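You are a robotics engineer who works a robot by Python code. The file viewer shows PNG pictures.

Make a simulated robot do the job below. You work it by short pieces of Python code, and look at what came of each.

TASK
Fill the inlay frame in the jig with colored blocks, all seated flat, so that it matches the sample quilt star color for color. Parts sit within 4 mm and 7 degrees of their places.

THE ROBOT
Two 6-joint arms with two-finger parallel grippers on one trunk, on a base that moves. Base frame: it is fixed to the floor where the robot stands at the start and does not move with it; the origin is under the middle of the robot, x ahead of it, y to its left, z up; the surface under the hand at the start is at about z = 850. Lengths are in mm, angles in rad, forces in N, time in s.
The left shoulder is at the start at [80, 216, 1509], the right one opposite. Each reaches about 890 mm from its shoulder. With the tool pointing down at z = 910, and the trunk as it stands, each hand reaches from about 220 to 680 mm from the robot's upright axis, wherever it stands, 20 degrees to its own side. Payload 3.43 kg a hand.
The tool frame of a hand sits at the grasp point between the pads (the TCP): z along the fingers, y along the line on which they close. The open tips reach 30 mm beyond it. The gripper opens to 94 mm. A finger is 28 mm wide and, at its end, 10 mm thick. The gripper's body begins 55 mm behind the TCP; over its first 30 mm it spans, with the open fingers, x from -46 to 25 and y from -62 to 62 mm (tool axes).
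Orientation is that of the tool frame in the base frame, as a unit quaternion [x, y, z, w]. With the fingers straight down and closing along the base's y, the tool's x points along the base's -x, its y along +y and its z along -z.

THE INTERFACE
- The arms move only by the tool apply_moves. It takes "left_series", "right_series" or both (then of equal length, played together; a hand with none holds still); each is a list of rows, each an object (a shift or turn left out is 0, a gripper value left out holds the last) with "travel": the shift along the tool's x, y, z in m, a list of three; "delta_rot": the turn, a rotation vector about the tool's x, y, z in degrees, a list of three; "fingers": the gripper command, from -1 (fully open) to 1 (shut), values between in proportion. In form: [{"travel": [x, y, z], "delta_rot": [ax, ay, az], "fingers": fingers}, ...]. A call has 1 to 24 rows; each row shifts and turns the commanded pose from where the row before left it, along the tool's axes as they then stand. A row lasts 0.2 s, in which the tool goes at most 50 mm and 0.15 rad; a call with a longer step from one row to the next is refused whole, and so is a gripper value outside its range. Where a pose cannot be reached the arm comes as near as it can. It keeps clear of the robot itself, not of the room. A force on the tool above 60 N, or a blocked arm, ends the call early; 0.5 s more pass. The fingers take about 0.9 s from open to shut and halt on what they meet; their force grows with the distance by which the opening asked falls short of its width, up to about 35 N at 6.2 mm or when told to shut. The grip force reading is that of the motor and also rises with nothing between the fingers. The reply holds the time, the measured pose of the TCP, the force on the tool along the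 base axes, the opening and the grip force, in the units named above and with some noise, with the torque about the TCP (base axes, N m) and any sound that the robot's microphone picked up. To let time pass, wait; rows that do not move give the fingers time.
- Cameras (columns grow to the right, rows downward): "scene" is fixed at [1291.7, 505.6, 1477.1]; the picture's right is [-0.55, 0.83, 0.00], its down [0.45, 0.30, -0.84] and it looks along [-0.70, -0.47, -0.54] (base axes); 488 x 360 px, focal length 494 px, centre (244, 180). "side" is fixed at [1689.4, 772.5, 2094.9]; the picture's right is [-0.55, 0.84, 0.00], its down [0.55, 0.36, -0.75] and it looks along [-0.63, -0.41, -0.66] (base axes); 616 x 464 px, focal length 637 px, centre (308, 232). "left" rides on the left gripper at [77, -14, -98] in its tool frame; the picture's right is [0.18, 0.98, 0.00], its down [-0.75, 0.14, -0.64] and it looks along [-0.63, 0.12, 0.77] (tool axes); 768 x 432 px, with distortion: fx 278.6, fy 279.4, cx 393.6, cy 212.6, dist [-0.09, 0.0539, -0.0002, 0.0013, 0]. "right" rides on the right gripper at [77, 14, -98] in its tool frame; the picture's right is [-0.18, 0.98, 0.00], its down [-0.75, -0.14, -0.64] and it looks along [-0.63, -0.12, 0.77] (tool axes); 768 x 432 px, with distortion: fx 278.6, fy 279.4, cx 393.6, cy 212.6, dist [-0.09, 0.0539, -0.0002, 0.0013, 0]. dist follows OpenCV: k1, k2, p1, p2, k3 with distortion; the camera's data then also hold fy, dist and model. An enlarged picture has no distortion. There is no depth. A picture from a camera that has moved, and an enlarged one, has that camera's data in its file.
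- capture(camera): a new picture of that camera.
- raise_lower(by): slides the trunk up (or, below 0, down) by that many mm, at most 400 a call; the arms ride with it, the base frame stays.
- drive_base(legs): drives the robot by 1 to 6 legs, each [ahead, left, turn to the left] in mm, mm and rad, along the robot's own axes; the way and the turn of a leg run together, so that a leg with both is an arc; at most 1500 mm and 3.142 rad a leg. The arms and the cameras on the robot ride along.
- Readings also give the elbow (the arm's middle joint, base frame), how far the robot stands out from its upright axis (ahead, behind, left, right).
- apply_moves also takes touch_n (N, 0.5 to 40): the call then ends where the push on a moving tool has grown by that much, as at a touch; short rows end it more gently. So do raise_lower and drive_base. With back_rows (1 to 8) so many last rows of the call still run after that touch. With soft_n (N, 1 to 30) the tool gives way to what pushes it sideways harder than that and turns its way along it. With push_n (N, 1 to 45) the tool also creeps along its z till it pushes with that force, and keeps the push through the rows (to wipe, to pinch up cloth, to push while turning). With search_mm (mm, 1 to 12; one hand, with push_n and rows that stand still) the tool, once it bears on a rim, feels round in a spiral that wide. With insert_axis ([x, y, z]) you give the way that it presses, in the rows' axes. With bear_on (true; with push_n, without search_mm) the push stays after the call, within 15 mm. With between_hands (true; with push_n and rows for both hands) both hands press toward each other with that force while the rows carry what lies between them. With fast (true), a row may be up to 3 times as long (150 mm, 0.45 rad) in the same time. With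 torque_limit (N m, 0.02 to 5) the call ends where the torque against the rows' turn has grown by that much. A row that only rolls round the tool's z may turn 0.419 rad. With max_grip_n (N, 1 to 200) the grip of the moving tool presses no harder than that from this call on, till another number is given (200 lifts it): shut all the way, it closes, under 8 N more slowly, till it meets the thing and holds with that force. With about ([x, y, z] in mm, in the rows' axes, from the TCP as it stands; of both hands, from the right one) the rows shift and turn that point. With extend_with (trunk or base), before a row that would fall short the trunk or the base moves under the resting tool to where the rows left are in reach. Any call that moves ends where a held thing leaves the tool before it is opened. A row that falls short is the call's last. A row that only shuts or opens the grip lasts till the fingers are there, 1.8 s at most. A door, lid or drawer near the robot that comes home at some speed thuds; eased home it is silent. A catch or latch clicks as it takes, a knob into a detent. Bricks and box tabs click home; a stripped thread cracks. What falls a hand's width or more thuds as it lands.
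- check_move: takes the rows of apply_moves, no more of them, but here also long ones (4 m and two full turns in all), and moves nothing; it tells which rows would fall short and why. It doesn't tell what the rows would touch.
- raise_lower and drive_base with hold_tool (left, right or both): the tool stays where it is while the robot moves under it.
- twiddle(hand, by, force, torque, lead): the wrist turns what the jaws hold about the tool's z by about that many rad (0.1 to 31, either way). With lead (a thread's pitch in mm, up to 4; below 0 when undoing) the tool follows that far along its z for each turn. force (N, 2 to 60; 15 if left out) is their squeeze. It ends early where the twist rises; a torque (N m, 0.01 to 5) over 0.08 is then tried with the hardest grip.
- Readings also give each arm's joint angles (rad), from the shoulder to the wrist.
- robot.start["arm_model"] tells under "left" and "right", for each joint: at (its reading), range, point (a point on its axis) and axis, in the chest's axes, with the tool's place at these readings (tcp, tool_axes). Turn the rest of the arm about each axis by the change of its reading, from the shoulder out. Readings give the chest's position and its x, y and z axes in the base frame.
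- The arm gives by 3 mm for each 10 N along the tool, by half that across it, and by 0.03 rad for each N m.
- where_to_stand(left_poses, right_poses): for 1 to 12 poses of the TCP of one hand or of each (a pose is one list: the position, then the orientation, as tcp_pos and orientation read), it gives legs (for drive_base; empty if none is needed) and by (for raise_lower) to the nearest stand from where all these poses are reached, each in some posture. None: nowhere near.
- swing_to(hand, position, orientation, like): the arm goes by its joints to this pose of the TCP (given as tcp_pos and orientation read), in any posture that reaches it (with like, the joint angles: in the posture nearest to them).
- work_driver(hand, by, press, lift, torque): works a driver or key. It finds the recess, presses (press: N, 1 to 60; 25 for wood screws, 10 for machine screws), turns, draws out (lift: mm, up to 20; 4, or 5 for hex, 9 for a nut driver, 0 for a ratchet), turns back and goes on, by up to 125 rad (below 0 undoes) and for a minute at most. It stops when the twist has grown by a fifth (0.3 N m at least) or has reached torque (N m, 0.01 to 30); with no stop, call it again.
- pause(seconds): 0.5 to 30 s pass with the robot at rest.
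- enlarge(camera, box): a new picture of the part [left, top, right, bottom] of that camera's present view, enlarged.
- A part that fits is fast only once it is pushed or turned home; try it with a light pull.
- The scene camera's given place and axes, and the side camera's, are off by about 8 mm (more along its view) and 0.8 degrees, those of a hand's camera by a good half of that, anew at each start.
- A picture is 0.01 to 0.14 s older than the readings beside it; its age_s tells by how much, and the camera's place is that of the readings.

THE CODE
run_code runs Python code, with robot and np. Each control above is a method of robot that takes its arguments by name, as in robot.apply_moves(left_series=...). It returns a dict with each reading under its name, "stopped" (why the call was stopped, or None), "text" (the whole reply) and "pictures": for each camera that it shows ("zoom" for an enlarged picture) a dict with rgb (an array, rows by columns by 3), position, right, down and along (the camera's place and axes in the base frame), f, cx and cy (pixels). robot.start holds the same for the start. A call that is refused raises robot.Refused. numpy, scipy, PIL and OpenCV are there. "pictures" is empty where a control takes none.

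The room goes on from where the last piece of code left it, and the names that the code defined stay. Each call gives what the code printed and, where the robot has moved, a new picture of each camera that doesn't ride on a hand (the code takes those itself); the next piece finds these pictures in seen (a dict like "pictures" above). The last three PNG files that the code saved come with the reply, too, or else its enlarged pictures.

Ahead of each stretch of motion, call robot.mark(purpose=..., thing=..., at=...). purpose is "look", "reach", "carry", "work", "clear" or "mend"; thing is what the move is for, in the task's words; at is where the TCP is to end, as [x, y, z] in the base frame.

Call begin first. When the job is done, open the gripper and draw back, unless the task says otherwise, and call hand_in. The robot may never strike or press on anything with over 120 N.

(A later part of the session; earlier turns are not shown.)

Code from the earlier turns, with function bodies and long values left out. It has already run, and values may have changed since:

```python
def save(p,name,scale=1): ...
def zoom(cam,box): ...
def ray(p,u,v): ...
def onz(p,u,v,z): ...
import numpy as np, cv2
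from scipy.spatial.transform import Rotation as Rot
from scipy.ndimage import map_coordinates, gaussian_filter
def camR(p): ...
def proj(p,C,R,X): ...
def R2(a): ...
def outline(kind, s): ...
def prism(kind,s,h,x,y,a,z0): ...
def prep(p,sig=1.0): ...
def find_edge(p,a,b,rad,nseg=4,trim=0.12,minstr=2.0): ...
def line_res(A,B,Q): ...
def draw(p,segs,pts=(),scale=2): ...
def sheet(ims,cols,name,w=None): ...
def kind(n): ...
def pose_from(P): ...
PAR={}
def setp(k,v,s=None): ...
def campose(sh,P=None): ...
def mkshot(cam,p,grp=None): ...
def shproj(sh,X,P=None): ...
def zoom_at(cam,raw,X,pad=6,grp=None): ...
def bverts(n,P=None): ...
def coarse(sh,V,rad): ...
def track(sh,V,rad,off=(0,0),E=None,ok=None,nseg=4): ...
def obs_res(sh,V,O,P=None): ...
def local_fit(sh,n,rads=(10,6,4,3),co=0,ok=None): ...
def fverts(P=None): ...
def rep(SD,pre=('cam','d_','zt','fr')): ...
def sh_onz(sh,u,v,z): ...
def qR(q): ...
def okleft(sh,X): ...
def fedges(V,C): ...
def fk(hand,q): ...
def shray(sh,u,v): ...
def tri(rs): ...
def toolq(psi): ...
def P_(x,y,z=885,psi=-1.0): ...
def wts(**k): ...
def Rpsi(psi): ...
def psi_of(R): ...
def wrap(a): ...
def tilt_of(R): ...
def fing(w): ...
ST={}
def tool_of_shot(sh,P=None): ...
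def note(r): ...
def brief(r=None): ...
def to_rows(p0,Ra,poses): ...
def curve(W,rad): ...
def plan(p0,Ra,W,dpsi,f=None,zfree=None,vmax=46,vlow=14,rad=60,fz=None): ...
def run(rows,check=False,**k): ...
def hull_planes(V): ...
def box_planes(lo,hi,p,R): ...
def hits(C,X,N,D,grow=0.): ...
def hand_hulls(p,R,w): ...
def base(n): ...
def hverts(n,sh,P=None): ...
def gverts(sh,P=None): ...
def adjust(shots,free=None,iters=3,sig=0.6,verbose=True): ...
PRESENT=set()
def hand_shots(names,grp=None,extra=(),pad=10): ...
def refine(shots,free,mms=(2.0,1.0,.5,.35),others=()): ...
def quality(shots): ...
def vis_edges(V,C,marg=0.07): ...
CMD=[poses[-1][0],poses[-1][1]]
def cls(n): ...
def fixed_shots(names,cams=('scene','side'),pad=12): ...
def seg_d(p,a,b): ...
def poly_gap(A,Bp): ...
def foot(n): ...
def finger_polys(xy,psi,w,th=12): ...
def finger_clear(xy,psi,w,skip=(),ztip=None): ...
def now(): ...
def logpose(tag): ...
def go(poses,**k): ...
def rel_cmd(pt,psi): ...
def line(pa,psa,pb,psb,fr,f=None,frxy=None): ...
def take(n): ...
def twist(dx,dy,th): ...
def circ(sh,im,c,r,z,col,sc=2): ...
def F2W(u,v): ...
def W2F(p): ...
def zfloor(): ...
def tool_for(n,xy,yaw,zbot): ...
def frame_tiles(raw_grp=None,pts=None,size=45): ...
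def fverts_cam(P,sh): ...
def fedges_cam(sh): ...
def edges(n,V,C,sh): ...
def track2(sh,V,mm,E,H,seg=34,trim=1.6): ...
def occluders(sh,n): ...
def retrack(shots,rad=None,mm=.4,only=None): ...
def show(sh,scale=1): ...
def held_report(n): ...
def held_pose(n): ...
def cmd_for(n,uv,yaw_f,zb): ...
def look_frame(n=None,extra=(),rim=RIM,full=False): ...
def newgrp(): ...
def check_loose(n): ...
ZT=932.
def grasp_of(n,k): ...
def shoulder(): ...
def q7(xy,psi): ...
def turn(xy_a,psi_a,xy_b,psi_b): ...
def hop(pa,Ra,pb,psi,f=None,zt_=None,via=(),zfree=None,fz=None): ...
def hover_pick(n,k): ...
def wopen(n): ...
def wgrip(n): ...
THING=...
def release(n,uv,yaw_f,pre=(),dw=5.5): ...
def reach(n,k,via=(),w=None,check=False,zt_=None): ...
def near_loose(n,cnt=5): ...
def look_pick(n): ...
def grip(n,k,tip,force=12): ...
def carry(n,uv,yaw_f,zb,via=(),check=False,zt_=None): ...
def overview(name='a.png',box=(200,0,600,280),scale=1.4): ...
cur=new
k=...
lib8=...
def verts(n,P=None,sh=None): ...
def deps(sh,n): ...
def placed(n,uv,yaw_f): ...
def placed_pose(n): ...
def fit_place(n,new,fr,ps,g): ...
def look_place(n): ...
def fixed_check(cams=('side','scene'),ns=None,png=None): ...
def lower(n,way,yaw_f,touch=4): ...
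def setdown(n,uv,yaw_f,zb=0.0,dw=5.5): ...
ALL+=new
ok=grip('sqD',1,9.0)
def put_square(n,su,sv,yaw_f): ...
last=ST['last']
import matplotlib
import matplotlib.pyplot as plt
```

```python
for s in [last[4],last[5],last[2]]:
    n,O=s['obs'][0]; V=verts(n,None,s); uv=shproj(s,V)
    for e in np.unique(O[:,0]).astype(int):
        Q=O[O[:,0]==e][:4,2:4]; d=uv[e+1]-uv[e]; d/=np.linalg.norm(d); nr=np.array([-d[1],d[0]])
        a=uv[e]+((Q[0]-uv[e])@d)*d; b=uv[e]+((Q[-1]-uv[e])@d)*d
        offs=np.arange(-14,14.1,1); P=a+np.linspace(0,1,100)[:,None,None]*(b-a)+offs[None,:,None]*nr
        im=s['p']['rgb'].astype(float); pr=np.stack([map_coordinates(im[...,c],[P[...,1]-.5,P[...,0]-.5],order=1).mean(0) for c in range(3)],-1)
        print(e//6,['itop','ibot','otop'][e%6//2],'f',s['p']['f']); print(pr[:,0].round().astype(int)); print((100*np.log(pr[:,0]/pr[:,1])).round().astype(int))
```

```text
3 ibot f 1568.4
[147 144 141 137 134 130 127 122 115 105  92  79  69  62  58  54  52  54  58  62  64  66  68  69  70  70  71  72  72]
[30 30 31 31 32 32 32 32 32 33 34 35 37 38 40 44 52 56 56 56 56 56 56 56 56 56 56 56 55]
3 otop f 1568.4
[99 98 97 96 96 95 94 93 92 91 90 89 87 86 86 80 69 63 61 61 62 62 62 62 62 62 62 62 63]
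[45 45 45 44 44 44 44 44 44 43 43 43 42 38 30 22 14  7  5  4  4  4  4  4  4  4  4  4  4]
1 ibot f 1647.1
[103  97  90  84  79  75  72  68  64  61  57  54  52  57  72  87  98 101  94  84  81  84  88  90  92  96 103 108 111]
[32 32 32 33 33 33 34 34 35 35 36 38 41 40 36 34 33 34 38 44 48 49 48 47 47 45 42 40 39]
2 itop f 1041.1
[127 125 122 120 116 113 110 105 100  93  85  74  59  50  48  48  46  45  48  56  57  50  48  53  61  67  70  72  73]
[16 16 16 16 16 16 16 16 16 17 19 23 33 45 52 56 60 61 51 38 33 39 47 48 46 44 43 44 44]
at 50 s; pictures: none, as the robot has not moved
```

```python
MODE=['g']
def prep(p,sig=1.0):
    m=MODE[0]
    if m not in p:
        im=p['rgb'].astype(np.float32)
        if m=='c':
            l=np.log(im+4); im=np.stack([l[...,0]-l[...,1],.5*(l[...,1]-l[...,2]),0*l[...,0]],-1)*100
        p[m]=np.stack([gaussian_filter(im[...,k],sig) for k in range(3)],-1)
    return p[m]
def fedges_cam(sh):
    x,y,a=PAR['fr']; s,w,hf,hw=PAR['fr_d']; C,R=campose(sh); E=[]; cz=C[2]-PAR['zt'][0]
    for k in range(4):
        cu=np.array([np.cos(a+k*np.pi/2),np.sin(a+k*np.pi/2)])@(C[:2]-[x,y]); f=(cu-s/2)/cz
        if f>0.05: E.append((6*k,6*k+1))
        if f<-0.25: E.append((6*k+2,6*k+3))
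        if (cu-s/2-w)/cz<-0.03: E.append((6*k+4,6*k+5))
    return E
def edges(n,V,C,sh):
    if n=='frame': return fedges_cam(sh)
    if n=='fing': return [(0,1),(4,5),(5,6)]+([(1,2)] if sh['w']>40 else [])
    E=vis_edges(V,C)
    if '@' in n: E=[e for e in E if e[0]<len(V)//2]
    return E
_occ=occluders if '_occ' not in globals() else _occ
def occluders(sh,n):
    H=_occ(sh,n)
    if n=='frame':
        H=[(N,D,max(g,2.5)) for N,D,g in H]
        if sh['cam']=='right':
            x,y,a=PAR['fr']; z=PAR['zt'][0]; C,Rr=campose(sh)
            for k in range(4):
                Rk=Rot.from_euler('z',a+k*np.pi/2).as_matrix(); cu=Rk[:2,0]@(C[:2]-[x,y])
                if (101.5-cu)/(C[2]-z)<0.55:   # the gap to the jig shows beside this outer edge
                    for lo,hi in((72,110),(-110,-72)): H.append(box_planes([99.5,lo,9],[104,hi,12.5],np.array([x,y,z]),Rk)+(0,))
    return H
_retrack=retrack if '_retrack' not in globals() else _retrack
def retrack(shots,rad=None,mm=.4,only=None):
    for sh in shots:
        for o in sh['obs']:
            if only is not None and o[0] not in only: continue
            MODE[0]='c' if o[0]=='frame' else 'g'
            _retrack([sh],mm=mm,only=[o[0]])
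    MODE[0]='g'
# joint refit of the frame's dimensions
EP=[s for s in cur+last if '#' not in s['obs'][0][0]]
gl=ST['raw']['grp']; fkl='fr'+gl[1:]; setp(fkl,[880.2,186.45,np.radians(-3.55)],[.4,.4,.002])
FR=[s for s in ALL if s['obs'][0][0]=='frame']+[s for s in EP if s['obs'][0][0]=='frame']
for mm in(1.2,.8,.5,.4):
    retrack(FR,mm=mm); retrack([s for s in EP if '@' in s['obs'][0][0]],mm=.4); SD=adjust(ALL+EP,iters=2,sig=max(.6,mm))
rep(SD,('cam_r','zt','fr','d_sq','b_sqE@',gl)); quality(EP); PAR['fr']=PAR[fkl].copy(); refine(last[:1],lambda k:k.startswith('h_'),mms=(.4,)); held_report('sqD')
fixed_check(cams=('side',))
```

```text
n 2916 median 0.194 p90 0.73
n 2922 median 0.186 p90 0.68
n 2921 median 0.178 p90 0.68
n 2921 median 0.177 p90 0.67
b_sqE@ [ 54.35 -54.15  -1.57] +- [0.1 0.1 0. ]
cam_right [-1.81  4.86  1.26  3.24  7.39  2.34] +- [0.15 0.5  0.56 0.69 0.66 0.51]
d_sq [53.47 15.56] +- [0.05 0.05]
fr0 [880.19 186.94  -0.06] +- [0.59 0.34 0.  ]
fr10 [879.83 186.87  -0.06] +- [0.44 0.41 0.  ]
fr15 [880.17 186.4   -0.06] +- [0.37 0.35 0.  ]
fr_d [163.14  19.47   6.34  11.35] +- [0.16 0.11 0.13 0.25]
fr_r [0.26] +- [0.43]
g15 [ 0.08  0.17  0.02  0.07  0.07 -0.16] +- [0.51 0.4  0.27 1.15 1.   1.24]
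zt [848.49] +- [0.61]
   [('frame', 26, 0.15)]
   [('frame', 10, 0.13)]
   [('frame', 20, 0.72)]
   [('frame', 3, 0.1)]
   [('frame', 7, 0.19)]
   [('sqE@', 38, 0.27)]
   [('frame', 29, 0.14)]
   [('frame', 10, 0.19)]
   [('frame', 1, 0.02)]
   [('frame', 15, 0.14)]
   [('frame', 0, None)]
   [('frame', 0, None)]
held [[-80.89, 81.52], [-81.43, 28.06], [-27.97, 27.52], [-27.43, 80.98]] bottom over floor [1.46 1.33 1.05 1.17] tips over floor 10.17
side frame [880.9  186.24] -3.55 [('sqC', ([54.54, 53.9], -89.92)), ('sqE', ([54.33, -54.2], -89.71))]
at 50 s; pictures: 292_zoom.png
```

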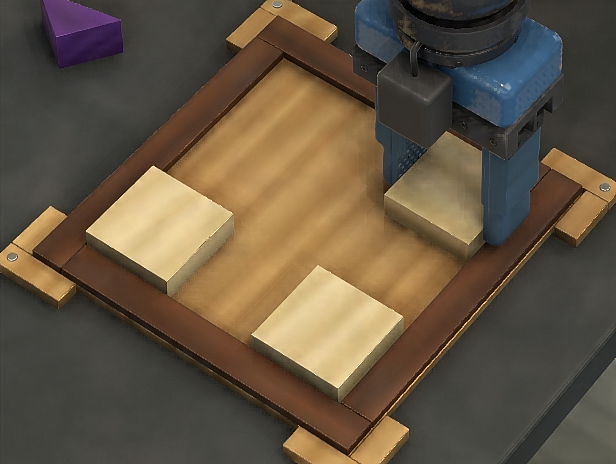

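```python
ALL+=[s for s in EP if s['obs'][0][0]=='frame']
import inspect
src=lib8[lib8.index('def fit_place'):lib8.index('def look_place')].replace('[.5,.5,.004]','[.4,.4,.002]'); exec(src)
setdown('sqD',(-54.5,54.45),-np.pi/2,zb=0.1)
print(check_loose('sqB'),finger_clear(*grasp_of('sqB',0),70,['sqB']))
if reach('sqB',0): new=look_pick('sqB'); fixed_check(cams=('side',),png='b.png')
```

```text
t 50.9 tcp [829.4, 243.1, 893.6] psi -3.67 tilt [-0.23  0.12] F [0.1, 0.5, -0.4] w 59.0 gf 0.1 chest 1407.2
[('scene', 0, [0.0, 0.0, 0.0], None), ('side', 24, [0.01, 0.05, 0.0], 0.09)] [(np.float64(52.1), 'red3'), (np.float64(53.6), 'green'), (np.float64(63.5), 'red3')]
t 53.6 tcp [593.2, 13.8, 907.0] psi -5.39 tilt [-0.21  0.35] F [0.3, 0.4, -0.6] w 69.9 gf 0.1 chest 1407.2
hover pic-cmd [-1.48  1.51 -0.79] 0.25 | read-cmd [-1.87  0.02 -0.04] | fit-pic [ 0.32 -1.19  0.21] tilt [-0.16  0.39]
   [('sqB', 40, 0.2)]
   [('blue4', 33, 0.29)]
   [('red2', 24, 0.16)]
shift of sqB [0.01 0.   0.  ]
side frame [880.73 186.26] -3.54 [('sqC', ([54.72, 53.89], -89.93)), ('sqD', ([-53.32, 54.8], -90.01)), ('sqE', ([54.43, -54.18], -89.71))]
at 54 s; pictures: scene, side, a.png, b.png
```

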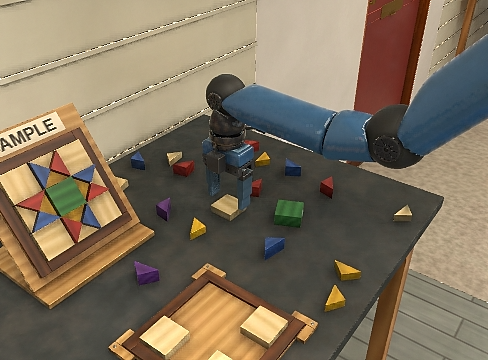

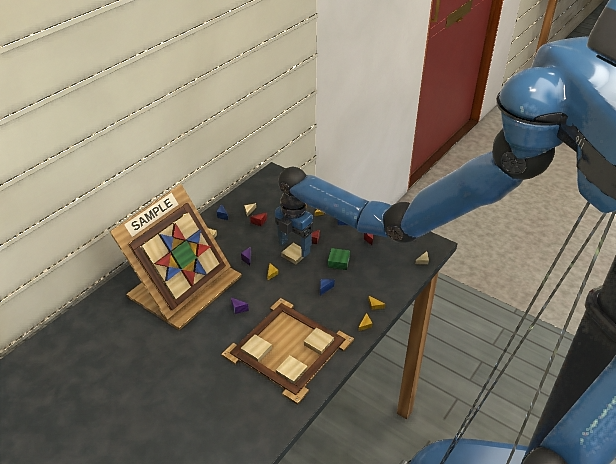

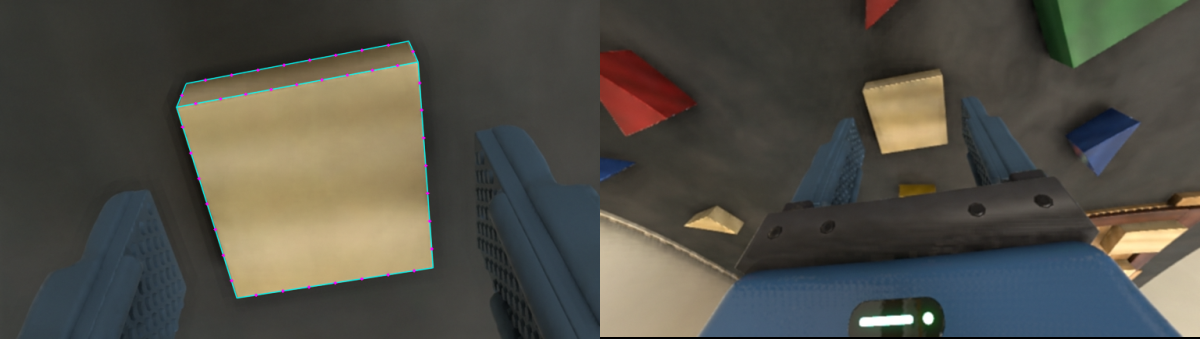

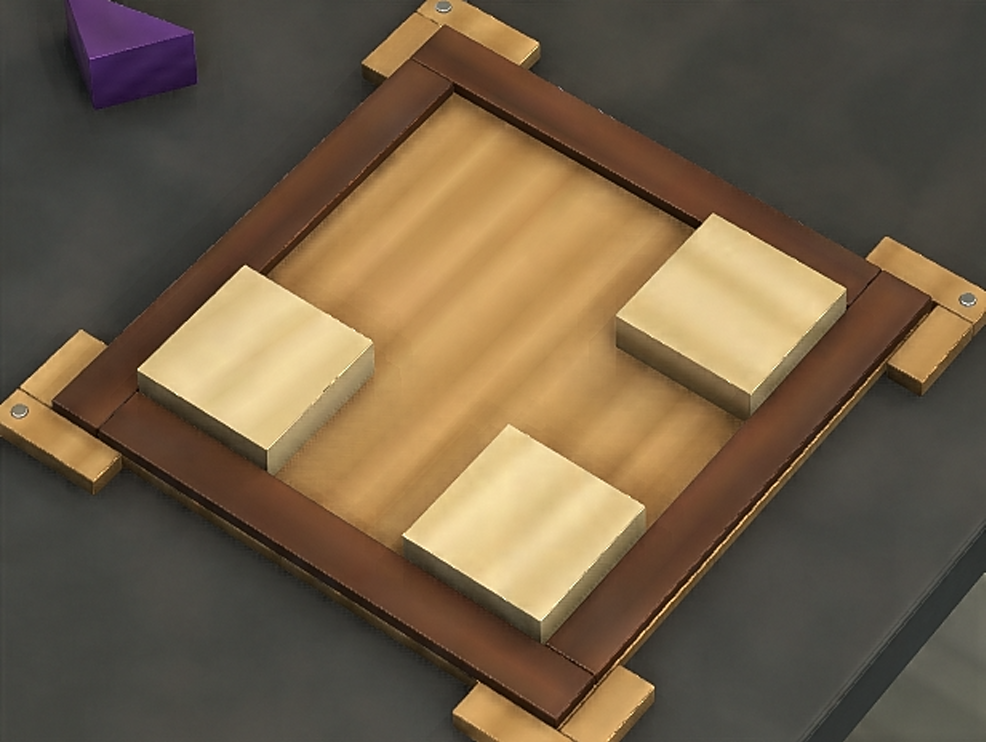

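```python
ALL+=new
if grip('sqB',0,9.0): print(put_square('sqB',-1,-1,0.))
```

```text
t 56.2 tcp [595.1, 12.8, 887.5] psi -5.96 tilt [-0.23  0.01] F [0.5, -0.7, 0.3] w 52.9 gf 9.6 chest 1407.2
t 58.7 tcp [822.6, 135.6, 902.5] psi -3.78 tilt [-0.22  0.24] F [0.3, 0.4, 0.6] w 52.9 gf 9.9 chest 1407.2
frame pic-cmd [-1.35  0.01 -1.57] -0.29 | read-cmd [-1.1  -0.87 -1.32] | fit-pic [-0.19 -0.3   0.36] tilt [-0.16  0.14]
[('sqB#', 34, 0.04), ('frame', 5, 0.24), ('frame', 19, 0.45), ('frame', 1, 3.1), ('frame', 12, 0.43), ('sqD@', 40, 0.25)]
frame [880.23 186.53] -3.56 [('sqC', ([54.5, 54.45], -90.0)), ('sqD', ([-53.47, 54.25], -90.15))]
held [[-81.16, -80.42], [-27.69, -80.66], [-27.45, -27.2], [-80.91, -26.95]] bottom over floor [9.11 9.39 9.57 9.29] tips over floor 17.79
in hand [  0.521  -0.084 -22.892  -0.      0.     -0.008]
t 59.8 tcp [823.4, 135.2, 894.5] psi -3.32 tilt [-0.11  0.  ] F [0.1, -0.7, 0.5] w 52.9 gf 9.7 chest 1407.2
frame pic-cmd [-2.5   0.34 -0.74] -0.06 | read-cmd [-0.17 -0.68 -0.58] | fit-pic [ 0.76 -0.64  0.16] tilt [-0.18  0.07]
[('sqB#', 23, 0.05), ('frame', 6, 0.23), ('frame', 18, 0.16), ('frame', 2, 2.93), ('frame', 9, 0.34), ('sqD@', 41, 0.33)]
frame [879.99 186.78] -3.61 [('sqD', ([-53.56, 54.22], -90.08))]
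held [[-81.03, -81.61], [-27.57, -81.31], [-27.87, -27.85], [-81.33, -28.14]] bottom over floor [1.29 1.38 1.55 1.46] tips over floor 9.68
in hand [  0.414  -0.066 -22.703   0.      0.001  -0.004]
True
at 60 s; pictures: scene, side, a.png
```

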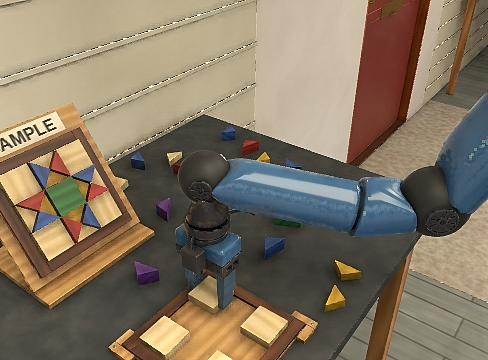

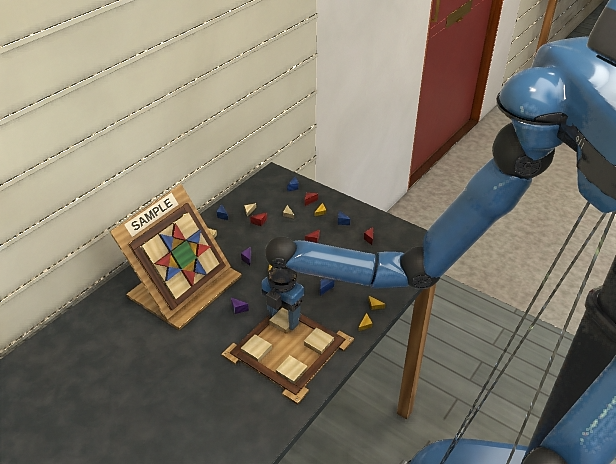

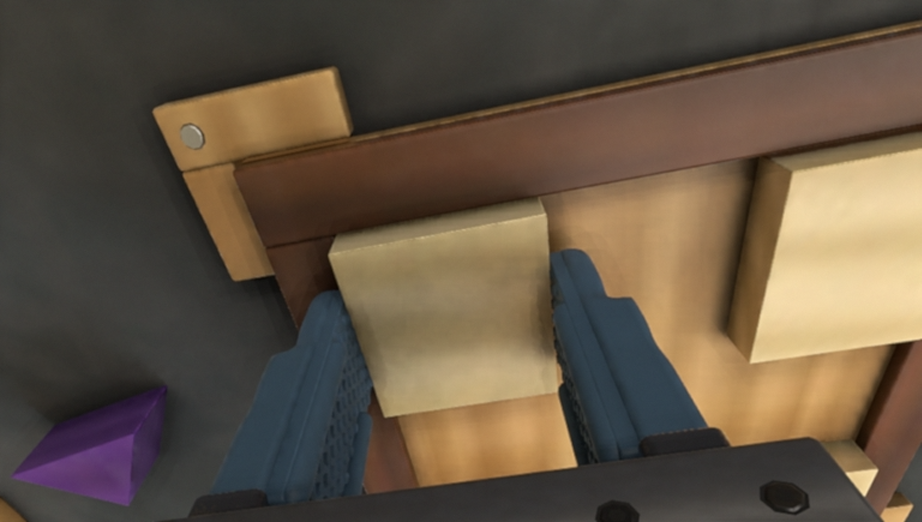

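```python
setdown('sqB',(-54.6,-54.5),0.,zb=0.3)
print(check_loose('cre3'),finger_clear(*grasp_of('cre3',0),44,['cre3']))
if reach('cre3',0): new=look_pick('cre3'); fixed_check(cams=('side',),png='b.png')
```

```text
t 60.5 tcp [821.2, 135.7, 892.1] psi -3.78 tilt [-0.22  0.24] F [-0.7, 0.2, 0.0] w 59.0 gf 0.1 chest 1407.2
[('scene', 12, [-2.26, 1.84, -0.0], 0.44), ('side', 6, [0.66, -1.05, 0.06], 0.33)] [(np.float64(120.9), 'red4'), (np.float64(174.9), 'red4'), (np.float64(176.3), 'green')]
t 63.5 tcp [414.9, 335.2, 906.5] psi -12.29 tilt [0.14 0.22] F [0.1, -1.0, 0.1] w 44.2 gf 0.1 chest 1407.2
hover pic-cmd [-0.78  0.72 -0.4 ] 0.01 | read-cmd [-2.23 -0.67 -0.5 ] | fit-pic [-0.48  0.7  -0.06] tilt [0.09 0.21]
   [('cre3', 26, 0.08)]
shift of cre3 [ 0.01 -0.01 -0.  ]
side frame [880.73 186.33] -3.59 [('sqB', ([-54.38, -53.72], -0.29)), ('sqC', ([54.63, 53.9], -89.87)), ('sqD', ([-53.44, 54.52], -90.04)), ('sqE', ([54.44, -54.17], -89.71))]
at 63 s; pictures: scene, side, a.png, b.png
```

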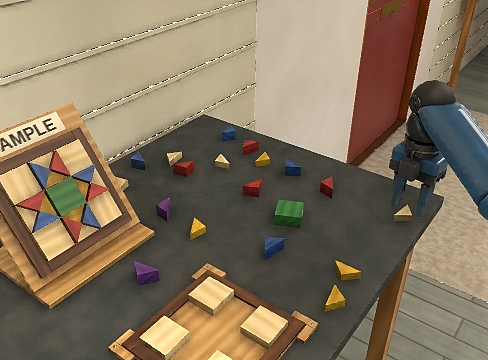

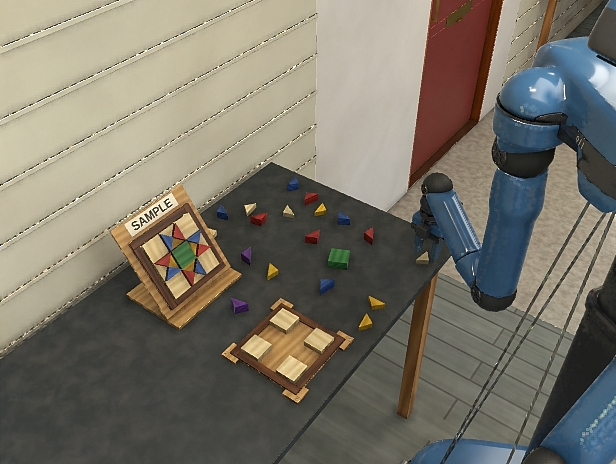

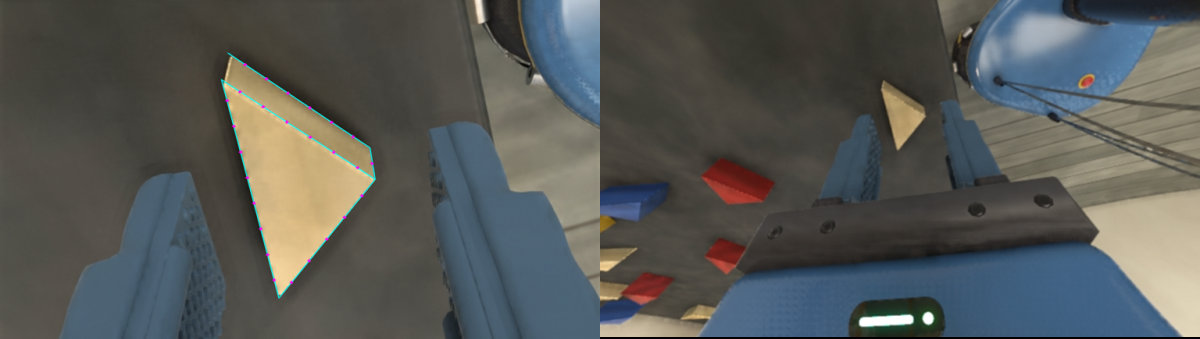

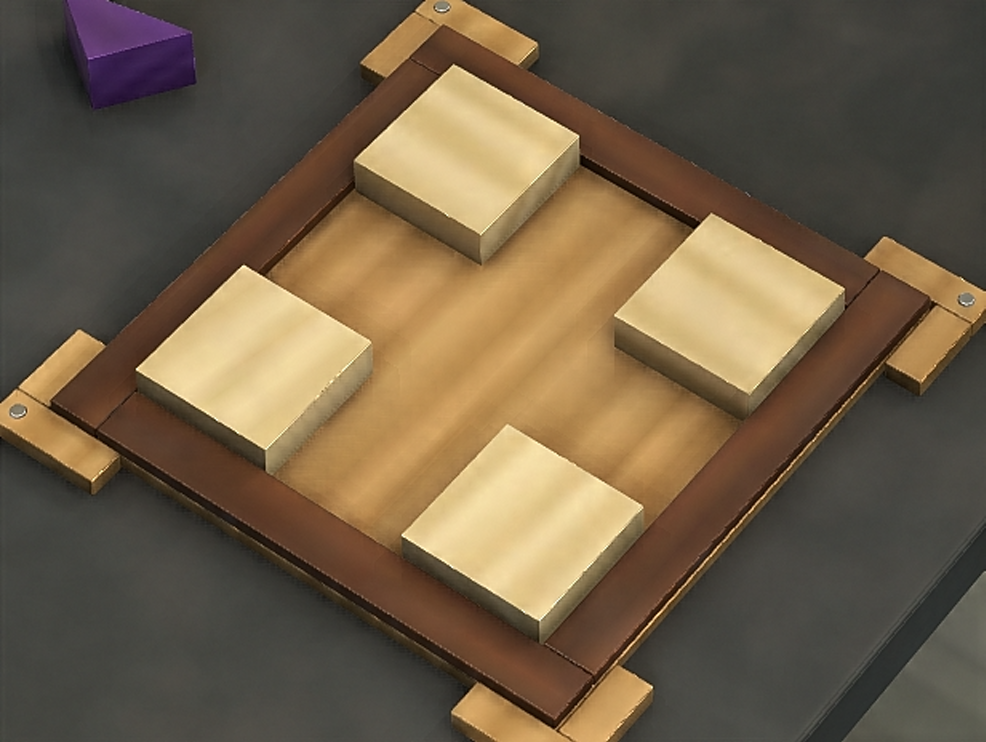

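```python
ALL+=new
def C2F(c,u,v): return tuple(R2(c*np.pi/2)@np.array([u,v]))
def F2C(c,uv): return R2(-c*np.pi/2)@np.array(uv[:2])
def cell_poly(c,m):
    V=verts(m); return np.array([F2C(c,W2F(v)) for v in V[len(V)//2:]])
def cell_sides(c):
    """inner faces of the two corner squares of cell c: (v at u=28, v at u=81) for the +v and the -v side"""
    out={}
    for m in PRESENT:
        if m.startswith('sq') and '@' in m:
            P=cell_poly(c,m); ce=P.mean(0)
            if ce[0]>0:
                Q=P[np.argsort(abs(P[:,1]))[:2]]; Q=Q[np.argsort(Q[:,0])]; out[int(np.sign(ce[1]))]=Q[:,1]
    return out
def gaps(n):
    A=foot(n+'#'); return sorted([(round(float(poly_gap(A,foot(m))),2),m) for m in PRESENT if '@' in m])[:5]
def put_cream(n,c,via=()):
    yaw=wrap(c*np.pi/2+np.pi)
    if not carry(n,C2F(c,79.8,0),yaw,19,via=via): return False
    look_place(n); S=cell_sides(c); v0=(S[1].mean()+S[-1].mean())/2; print('sides',S,'v0',v0,gaps(n))
    ok=lower(n,[(C2F(c,79.8,v0),16.5),(C2F(c,79.8,v0),11.5),(C2F(c,79.9,v0),6.5),(C2F(c,80.2,v0),2.5),(C2F(c,81.0,v0),1.1),(C2F(c,81.2,v0),0.5)],yaw)
    look_place(n); print(gaps(n)); overview(box=(200,0,600,270),scale=1.2); return ok
if grip('cre3',0,9.0): print(put_cream('cre3',3))
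```

```text
t 66.3 tcp [417.1, 333.6, 888.0] psi -12.29 tilt [0.02 0.23] F [-0.2, 1.1, 0.9] w 25.6 gf 9.6 chest 1407.2
t 69.6 tcp [872.9, 119.7, 912.2] psi -3.67 tilt [0.01 0.23] F [-0.5, -0.6, -0.4] w 25.5 gf 10.0 chest 1408.2
frame pic-cmd [-1.25 -0.52 -0.47] -0.08 | read-cmd [-2.9  -0.61 -0.62] | fit-pic [-0.36  0.86 -0.32] tilt [0.17 0.23]
[('cre3#', 21, 0.22), ('frame', 7, 0.06), ('frame', 22, 0.43), ('frame', 5, 0.18), ('sqB@', 21, 0.45), ('sqC@', 19, 0.11), ('sqE@', 7, 0.1)]
frame [880.09 186.51] -3.59 [('sqB', ([-54.41, -53.78], -0.22)), ('sqC', ([54.21, 54.4], -89.9)), ('sqE', ([54.4, -54.22], -89.72))]
held [[24.57, -79.23], [-1.73, -52.75], [-28.22, -79.05]] bottom over floor [17.26 17.84 18.04] tips over floor 27.21
in hand [  0.156 -13.249 -23.986   1.569   0.003   0.017]
sides {-1: array([-27.57732081, -27.78520743]), 1: array([27.53341095, 27.79298961])} v0 -0.009031918877411726 [(-0.21, 'sqB@'), (2.99, 'sqE@'), (84.21, 'sqD@'), (85.55, 'sqC@')]
t 70.9 tcp [876.3, 117.5, 894.7] psi -3.67 tilt [0.01 0.23] F [-0.8, -0.2, -0.3] w 25.5 gf 10.6 chest 1408.2
frame pic-cmd [-2.38  0.09 -1.52] -0.25 | read-cmd [-1.13 -0.64 -0.91] | fit-pic [0.14 0.51 0.24] tilt [0.11 0.17]
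[('cre3#', 19, 0.13), ('frame', 6, 0.16), ('frame', 17, 0.43), ('frame', 2, 0.06), ('sqB@', 14, 0.5), ('sqC@', 13, 0.88), ('sqE@', 3, 0.13)]
frame [880.05 186.35] -3.6 [('sqB', ([-54.41, -53.78], -0.26)), ('sqC', ([54.19, 54.19], -90.09)), ('sqE', ([54.4, -54.11], -89.77))]
held [[25.79, -80.92], [-0.63, -54.55], [-27.0, -80.96]] bottom over floor [ 0.29  0.07 -0.07] tips over floor 9.51
in hand [ -0.141 -13.225 -23.844   1.572  -0.004  -0.005]
[(0.76, 'sqB@'), (2.09, 'sqE@'), (86.04, 'sqD@'), (86.72, 'sqC@')]
True
at 71 s; pictures: scene, side, a.png
```

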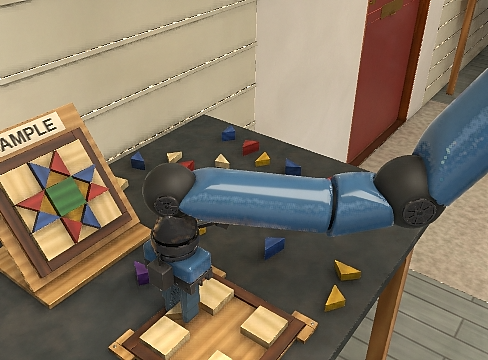

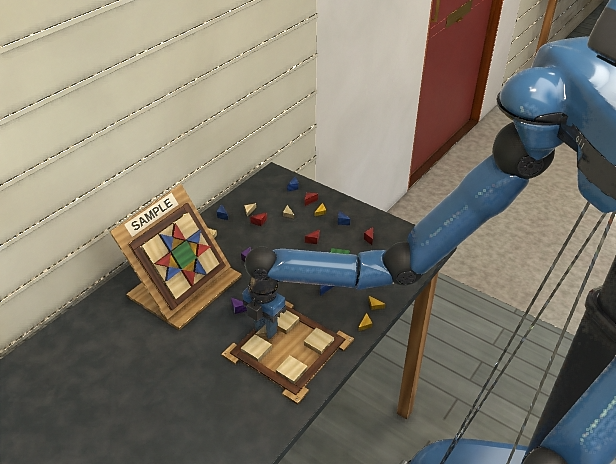

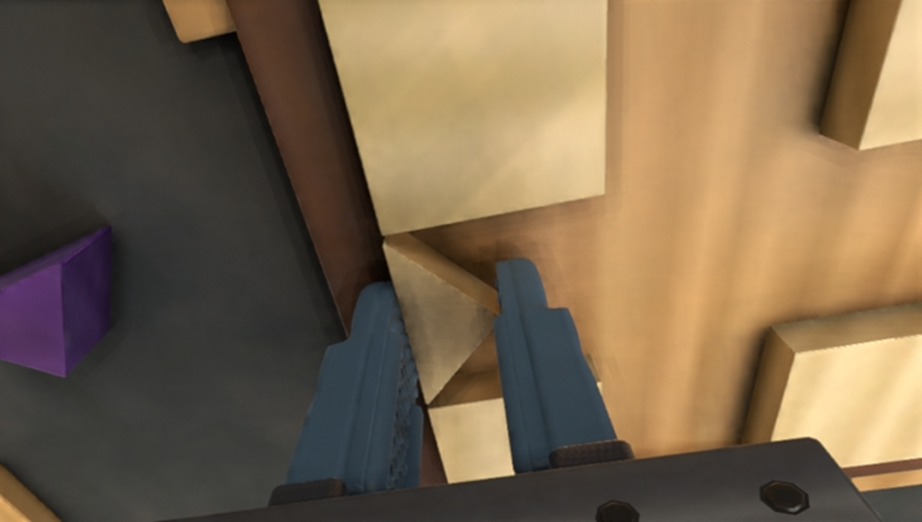

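```python
setdown('cre3',C2F(3,81.3,0.0),np.pi/2,zb=0.15)
def drive_to(x,y):
    bx,by_,bh=ST['r']['robot x, y, heading']; d=R2(-bh)@np.array([x-bx,y-by_])
    r=note(robot.drive_base(legs=[[float(d[0]),float(d[1]),0.]])); brief(); print(r['robot x, y, heading'],r['stands out'])
    hand_shots([]); p,Rt=now(); CMD[:]=[p,Rpsi(psi_of(Rt))]; return not r.get('stopped')
bx,by_,bh=ST['r']['robot x, y, heading']; shift=np.array([655-bx,548-by_])
pb,psi=hover_pick('cre2',1); print(check_loose('cre2'),finger_clear(pb,psi,44,['cre2']))
pm=np.r_[pb[:2]-shift,ZT]
poses=plan(CMD[0],CMD[1],[np.r_[CMD[0][:2],ZT],pm],turn(CMD[0],psi_of(CMD[1]),pm,psi),f=fing(44),zfree=ZT-14,rad=45,vlow=20)
print(robot.check_move(right_series=to_rows(CMD[0],CMD[1],poses))['text'],pm)
robot.mark(purpose='reach',thing=THING['cre'],at=(pb-[0,0,20]).tolist())
go(poses); brief(); print(drive_to(655,548))
```

```text
t 71.7 tcp [875.6, 115.7, 894.3] psi -3.67 tilt [0.01 0.34] F [-0.7, -0.2, 0.2] w 31.7 gf 0.0 chest 1408.2
[('scene', 15, [0.14, 0.14, -0.0], 0.23), ('side', 16, [0.06, 0.17, -0.0], 0.16)] [(np.float64(24.6), 'red2'), (np.float64(40.6), 'blue3'), (np.float64(67.7), 'red2')]
every row is in reach [507.75338602   7.86233741 932.        ]
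t 74.3 tcp [506.7, 7.1, 930.8] psi 4.59 tilt [0.21 0.47] F [0.0, -1.1, 0.0] w 43.9 gf 0.1 chest 1408.2
t 76.7 tcp [502.0, -221.0, 929.4] psi 4.59 tilt [0.1  0.46] F [-0.3, -0.5, -0.6] w 43.9 gf 0.1 chest 1408.8
[653.3, 550.8, -0.621] [633.0, 404.0, 375.0, 777.0]
True
at 77 s; pictures: scene, side, 374_zoom.png, 375_zoom.png
```

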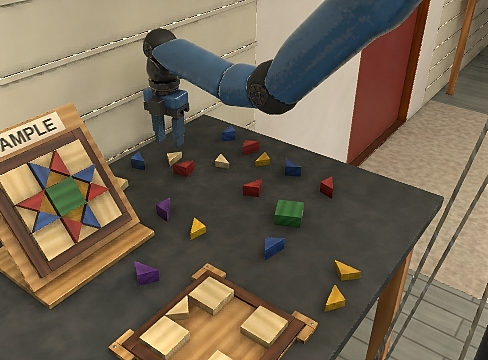

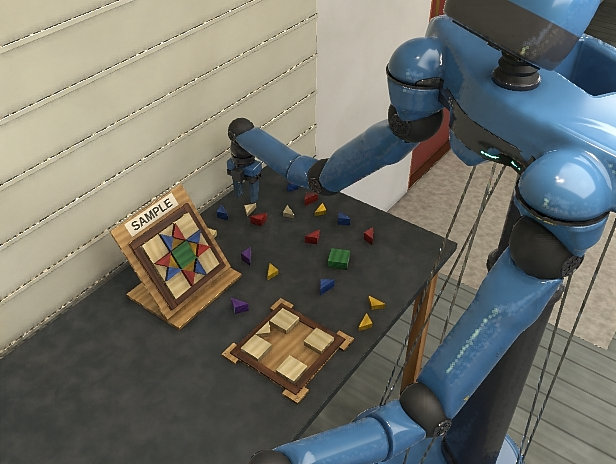

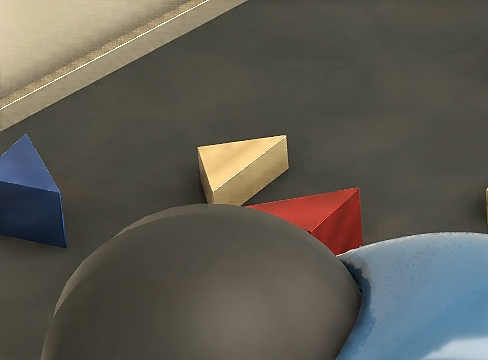

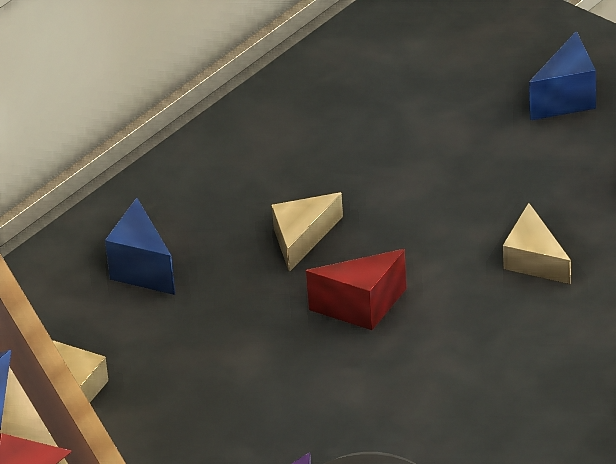

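```python
new=look_pick('cre2'); ALL+=new; fixed_check(cams=('side',))
p,Rt=now(); CMD[:]=[p,Rt]
print(tilt_of(Rt))
if grip('cre2',1,9.0): print(put_cream('cre2',1,via=[(640,20)]))
```

```text
hover pic-cmd [0. 0. 0.] 0.0 | read-cmd [-0.46 -0.58 -0.84] | fit-pic [-0.69 -1.13 -0.68] tilt [0.13 0.3 ]
   [('cre2', 26, 0.3)]
   [('red2', 13, 0.54)]
   [('cre1', 25, 0.32)]
   [('blue3', 6, 0.27)]
shift of cre2 [ 0.03 -0.   -0.  ]
side frame [880.78 186.34] -3.64 [('cre3', ([0.45, -81.19], 90.21)), ('sqB', ([-54.37, -53.73], -0.2)), ('sqC', ([54.47, 54.01], -90.02)), ('sqD', ([-53.49, 54.52], -90.03)), ('sqE', ([54.53, -54.23], -89.7))]
[0.12826735 0.2979757 ]
t 79.6 tcp [504.6, -218.8, 888.5] psi 4.7 tilt [-0.23  0.11] F [0.1, 0.5, 0.0] w 25.6 gf 10.1 chest 1409.5
t 83.4 tcp [884.4, 253.9, 913.8] psi -3.55 tilt [ 0.11 -0.12] F [0.4, -0.6, 0.0] w 25.6 gf 9.8 chest 1409.5
frame pic-cmd [-0.4   2.32  1.26] 0.02 | read-cmd [0.17 1.08 0.98] | fit-pic [-0.19  0.39 -0.22] tilt [ 0.08 -0.24]
[('cre2#', 20, 0.12), ('frame', 13, 0.29), ('frame', 14, 0.29), ('frame', 6, 0.13), ('frame', 8, 0.27), ('cre3@', 29, 0.15), ('sqB@', 41, 0.13), ('sqD@', 23, 0.09), ('sqE@', 29, 0.16)]
frame [880.14 186.24] -3.58 [('cre3', ([0.24, -81.16], 90.11)), ('sqB', ([-54.47, -53.66], -0.18)), ('sqC', ([54.19, 54.19], -90.09)), ('sqD', ([-53.37, 54.49], -90.09)), ('sqE', ([54.28, -54.27], -89.64))]
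held [[-28.18, 82.32], [-1.75, 55.96], [24.61, 82.39]] bottom over floor [19.56 19.7  19.7 ] tips over floor 29.04
in hand [ -1.056  13.093 -23.858  -1.569   0.     -0.   ]
sides {1: array([26.67846779, 26.59310143]), -1: array([-27.41306351, -27.50055085])} v0 -0.41051128699438877 [(-0.31, 'sqD@'), (3.27, 'sqC@'), (86.94, 'sqB@'), (88.64, 'sqE@'), (110.78, 'cre3@')]
t 85.1 tcp [885.8, 251.1, 895.3] psi -3.44 tilt [-0.01 -0.34] F [-0.2, -0.1, -0.3] w 25.6 gf 9.6 chest 1409.5
frame pic-cmd [-0.15  3.24  0.25] 0.19 | read-cmd [-0.53 -0.43  1.63] | fit-pic [ 0.   -0.25  0.75] tilt [ 0.03 -0.24]
[('cre2#', 19, 0.07), ('frame', 6, 0.21), ('frame', 2, 0.25), ('cre3@', 28, 0.14), ('sqB@', 36, 0.25), ('sqC@', 4, 0.11), ('sqD@', 23, 0.11), ('sqE@', 24, 0.25)]
frame [880.17 186.33] -3.53 [('cre3', ([0.26, -81.12], 90.14)), ('sqB', ([-54.48, -53.68], -0.16)), ('sqC', ([54.36, 54.19], -90.14)), ('sqD', ([-53.37, 54.57], -90.07)), ('sqE', ([54.16, -54.04], -89.54))]
held [[-25.57, 81.39], [0.87, 55.04], [27.22, 81.47]] bottom over floor [0.33 0.52 0.64] tips over floor 9.84
in hand [ -1.116  13.101 -23.802  -1.57    0.002  -0.004]
[(0.76, 'sqC@'), (0.96, 'sqD@'), (86.71, 'sqE@'), (86.87, 'sqB@'), (109.79, 'cre3@')]
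True
at 85 s; pictures: scene, side, a.png
```

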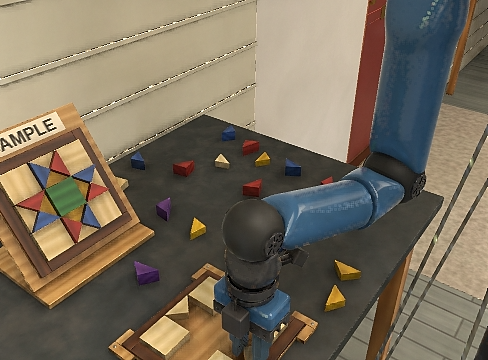

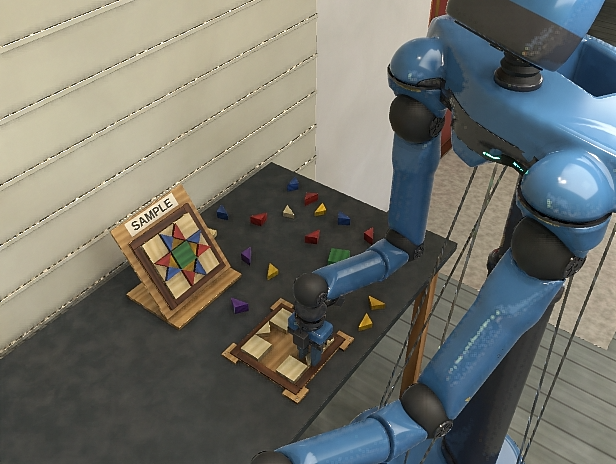

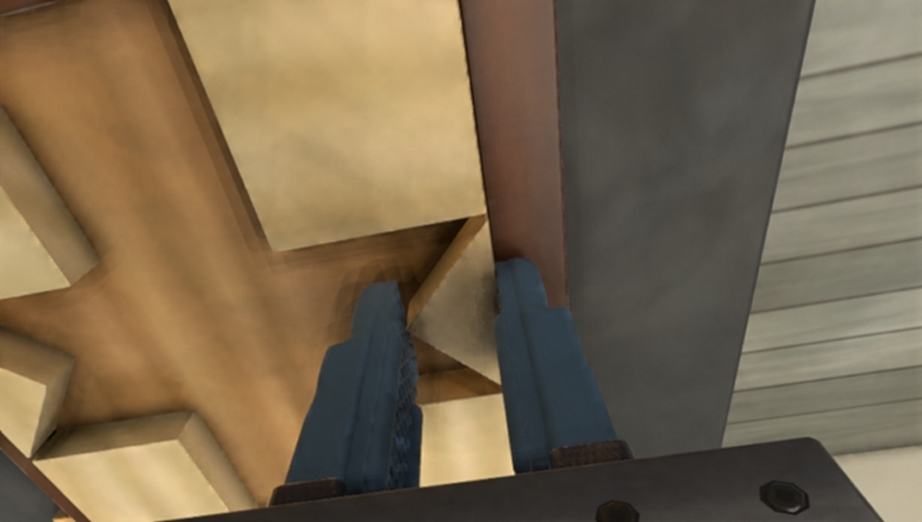

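```python
def finish(n,uv,yaw_f,tol=.5,zb=.15,dw=5.5):
    c,yaw=held_pose(n); e=W2F(c)-np.array(uv); h=c[2]-zfloor(); dy=np.degrees(wrap(yaw-PAR['fr'][2]-yaw_f)); print('error',e.round(2),round(h,2),round(dy,2))
    if np.abs(e).max()<tol and h<zb+.7 and abs(dy)<.5: release(n,W2F(c),wrap(yaw-PAR['fr'][2]),dw=dw); brief()
    else: setdown(n,uv,yaw_f,zb=zb,dw=dw)
finish('cre2',(0.5,81.3),-np.pi/2)
CMD[1]=Rot.from_rotvec(np.radians([-0.2,0.1,0])).as_matrix()@CMD[1]; print(tilt_of(CMD[1]))
print(check_loose('cre1'),finger_clear(*grasp_of('cre1',0),44,['cre1']))
if reach('cre1',0): new=look_pick('cre1'); ALL+=new; fixed_check(cams=('side',),png='b.png')
```

```text
error [0.32 0.13] 0.5 0.09
t 85.8 tcp [886.1, 251.0, 895.0] psi -3.44 tilt [-0.01 -0.34] F [-0.6, -0.2, -0.2] w 31.6 gf 0.1 chest 1409.5
[-0.09999975 -0.19999949]
[('scene', 16, [-0.02, -0.0, 0.0], 0.05), ('side', 12, [-0.0, 0.02, 0.0], 0.06)] [(np.float64(29.2), 'red2'), (np.float64(33.4), 'red1'), (np.float64(49.0), 'yel1')]
t 89.8 tcp [455.2, -105.8, 905.9] psi -121.44 tilt [0.4  0.22] F [0.1, -0.1, -0.9] w 43.9 gf 0.1 chest 1409.5
hover pic-cmd [ 1.22  0.76 -0.77] -0.12 | read-cmd [-0.81  1.8  -1.1 ] | fit-pic [ 0.16  1.55 -0.32] tilt [0.35 0.15]
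   [('cre1', 26, 0.24)]
   [('red2', 45, 0.43)]
   [('yel1', 43, 0.24)]
   [('red1', 23, 0.31)]
   [('blue3', 14, 0.54)]
shift of cre1 [ 0. -0. -0.]
side frame [880.78 186.26] -3.57 [('cre2', ([0.8, 81.69], -89.92)), ('cre3', ([0.3, -81.12], 90.14)), ('sqB', ([-54.44, -53.62], -0.15)), ('sqC', ([54.53, 54.02], -90.06)), ('sqD', ([-53.39, 54.73], -90.04)), ('sqE', ([54.41, -54.18], -89.55))]
at 90 s; pictures: scene, side, a.png, b.png
```

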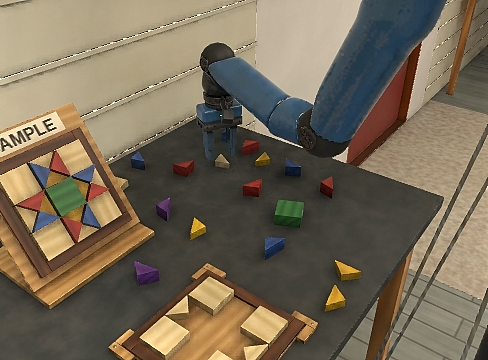

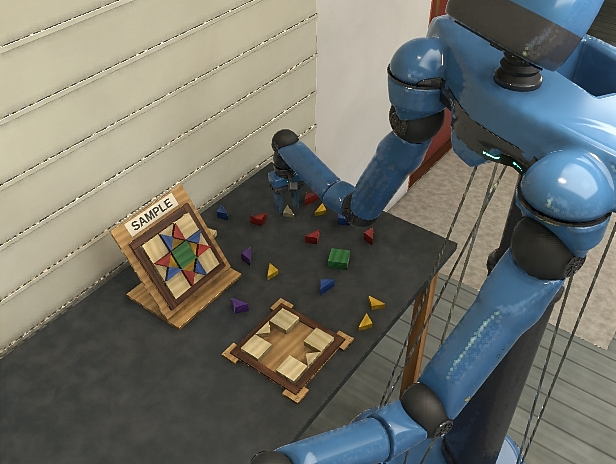

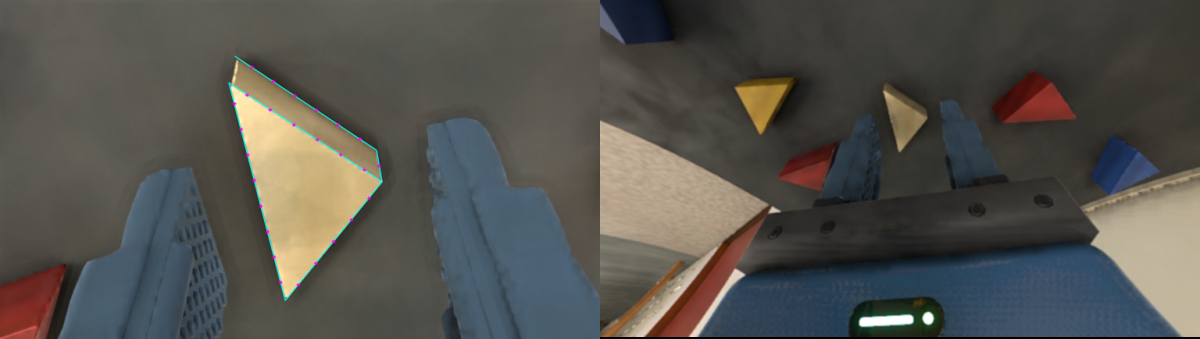

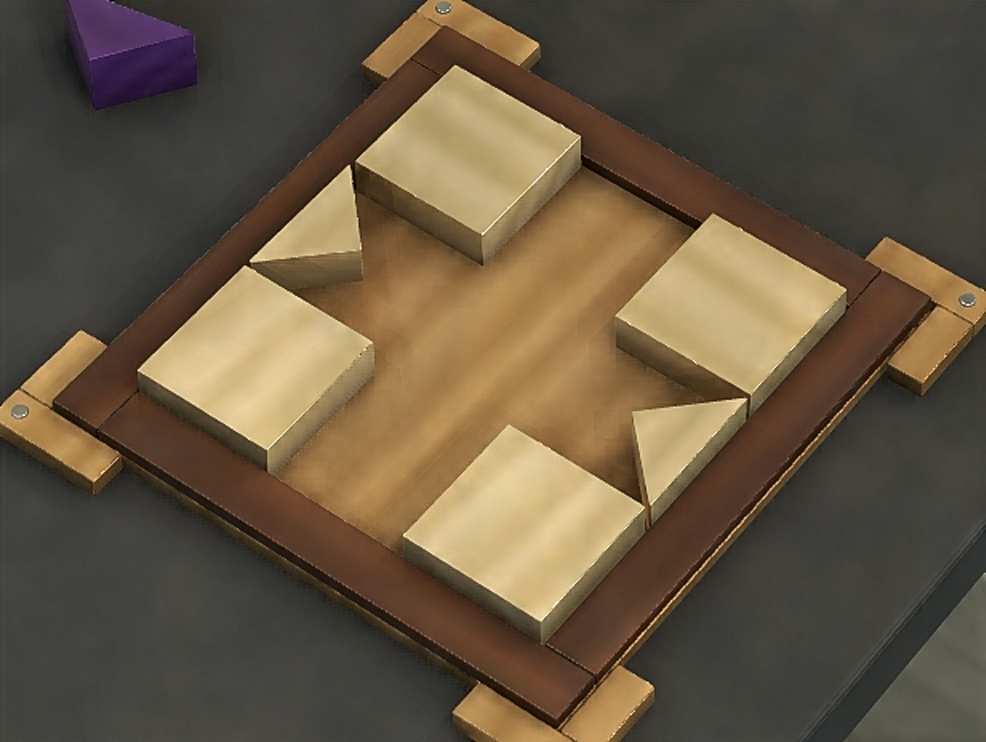

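```python
SD=adjust(ALL,iters=2); rep(SD,('cam_r','zt','d_','fg'))
if grip('cre1',0,9.0): print(put_cream('cre1',2))
```

```text
n 3227 median 0.177 p90 0.66
cam_right [-1.91  4.55  1.12  3.24  7.63  2.2 ] +- [0.12 0.43 0.5  0.62 0.56 0.47]
d_blue [52.84 25.59] +- [0.08 0.04]
d_cre [52.72 15.53] +- [0.08 0.05]
d_green [53.38 25.58] +- [0.06 0.06]
d_red [52.68 25.6 ] +- [0.08 0.04]
d_sq [53.44 15.54] +- [0.05 0.04]
d_yel [52.74 15.52] +- [0.08 0.04]
fg [13.61  0.38 30.  ] +- [0.4  0.18 0.01]
zt [848.54] +- [0.6]
t 92.7 tcp [455.1, -109.2, 887.9] psi -121.43 tilt [0.3  0.17] F [1.0, -0.6, 0.4] w 25.7 gf 9.9 chest 1409.5
t 96.0 tcp [813.9, 192.9, 914.3] psi -93.56 tilt [0. 0.] F [0.3, 0.2, -0.3] w 25.7 gf 10.5 chest 1409.5
frame pic-cmd [-0.11  3.22  2.32] 0.05 | read-cmd [0.23 2.47 1.5 ] | fit-pic [ 0.7   0.66 -0.48] tilt [0.05 0.05]
[('cre1#', 21, 0.14), ('frame', 6, 0.16), ('frame', 5, 0.6), ('frame', 21, 0.4), ('cre3@', 8, 0.73), ('sqB@', 4, 0.02), ('sqD@', 22, 0.19), ('sqE@', 16, 0.15)]
frame [879.95 186.13] -3.52 [('cre3', ([0.13, -81.09], 89.95)), ('sqB', ([-54.5, -53.68], -0.16)), ('sqD', ([-53.51, 54.43], -90.08)), ('sqE', ([54.18, -54.02], -89.82))]
held [[-79.35, -22.43], [-52.93, 3.86], [-79.23, 30.29]] bottom over floor [21.03 20.96 20.94] tips over floor 29.84
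in hand [  0.195 -13.228 -23.309   1.567  -0.002  -0.003]
sides {1: array([27.03562028, 26.8832846 ]), -1: array([-27.66654311, -27.74554938])} v0 -0.3732969039650289 [(-2.56, 'sqD@'), (4.48, 'sqB@'), (74.08, 'cre2@'), (78.98, 'cre3@'), (83.89, 'sqC@')]
t 97.6 tcp [811.3, 189.7, 893.2] psi -93.56 tilt [0.08 0.08] F [-0.6, 0.6, -0.1] w 25.7 gf 10.0 chest 1409.5
frame pic-cmd [1.87 2.7  1.84] -0.17 | read-cmd [-0.25  2.67  0.88] | fit-pic [-0.57  0.58 -0.48] tilt [0.04 0.02]
[('cre1#', 19, 0.15), ('frame', 6, 0.14), ('frame', 3, 0.44), ('frame', 18, 0.38), ('cre3@', 2, 0.1), ('sqB@', 8, 0.11), ('sqD@', 21, 0.16), ('sqE@', 25, 0.14)]
frame [880.15 185.94] -3.59 [('cre3', ([0.22, -81.05], 89.87)), ('sqB', ([-54.51, -53.77], -0.09)), ('sqD', ([-53.45, 54.57], -90.1)), ('sqE', ([54.15, -54.18], -89.74))]
held [[-80.8, -26.65], [-54.39, -0.34], [-80.69, 26.07]] bottom over floor [-0.02 -0.25 -0.33] tips over floor 8.88
in hand [  0.351 -13.281 -23.516   1.568  -0.004  -0.006]
[(0.44, 'sqB@'), (1.79, 'sqD@'), (77.1, 'cre3@'), (78.03, 'cre2@'), (86.1, 'sqE@')]
True
at 98 s; pictures: scene, side, a.png
```

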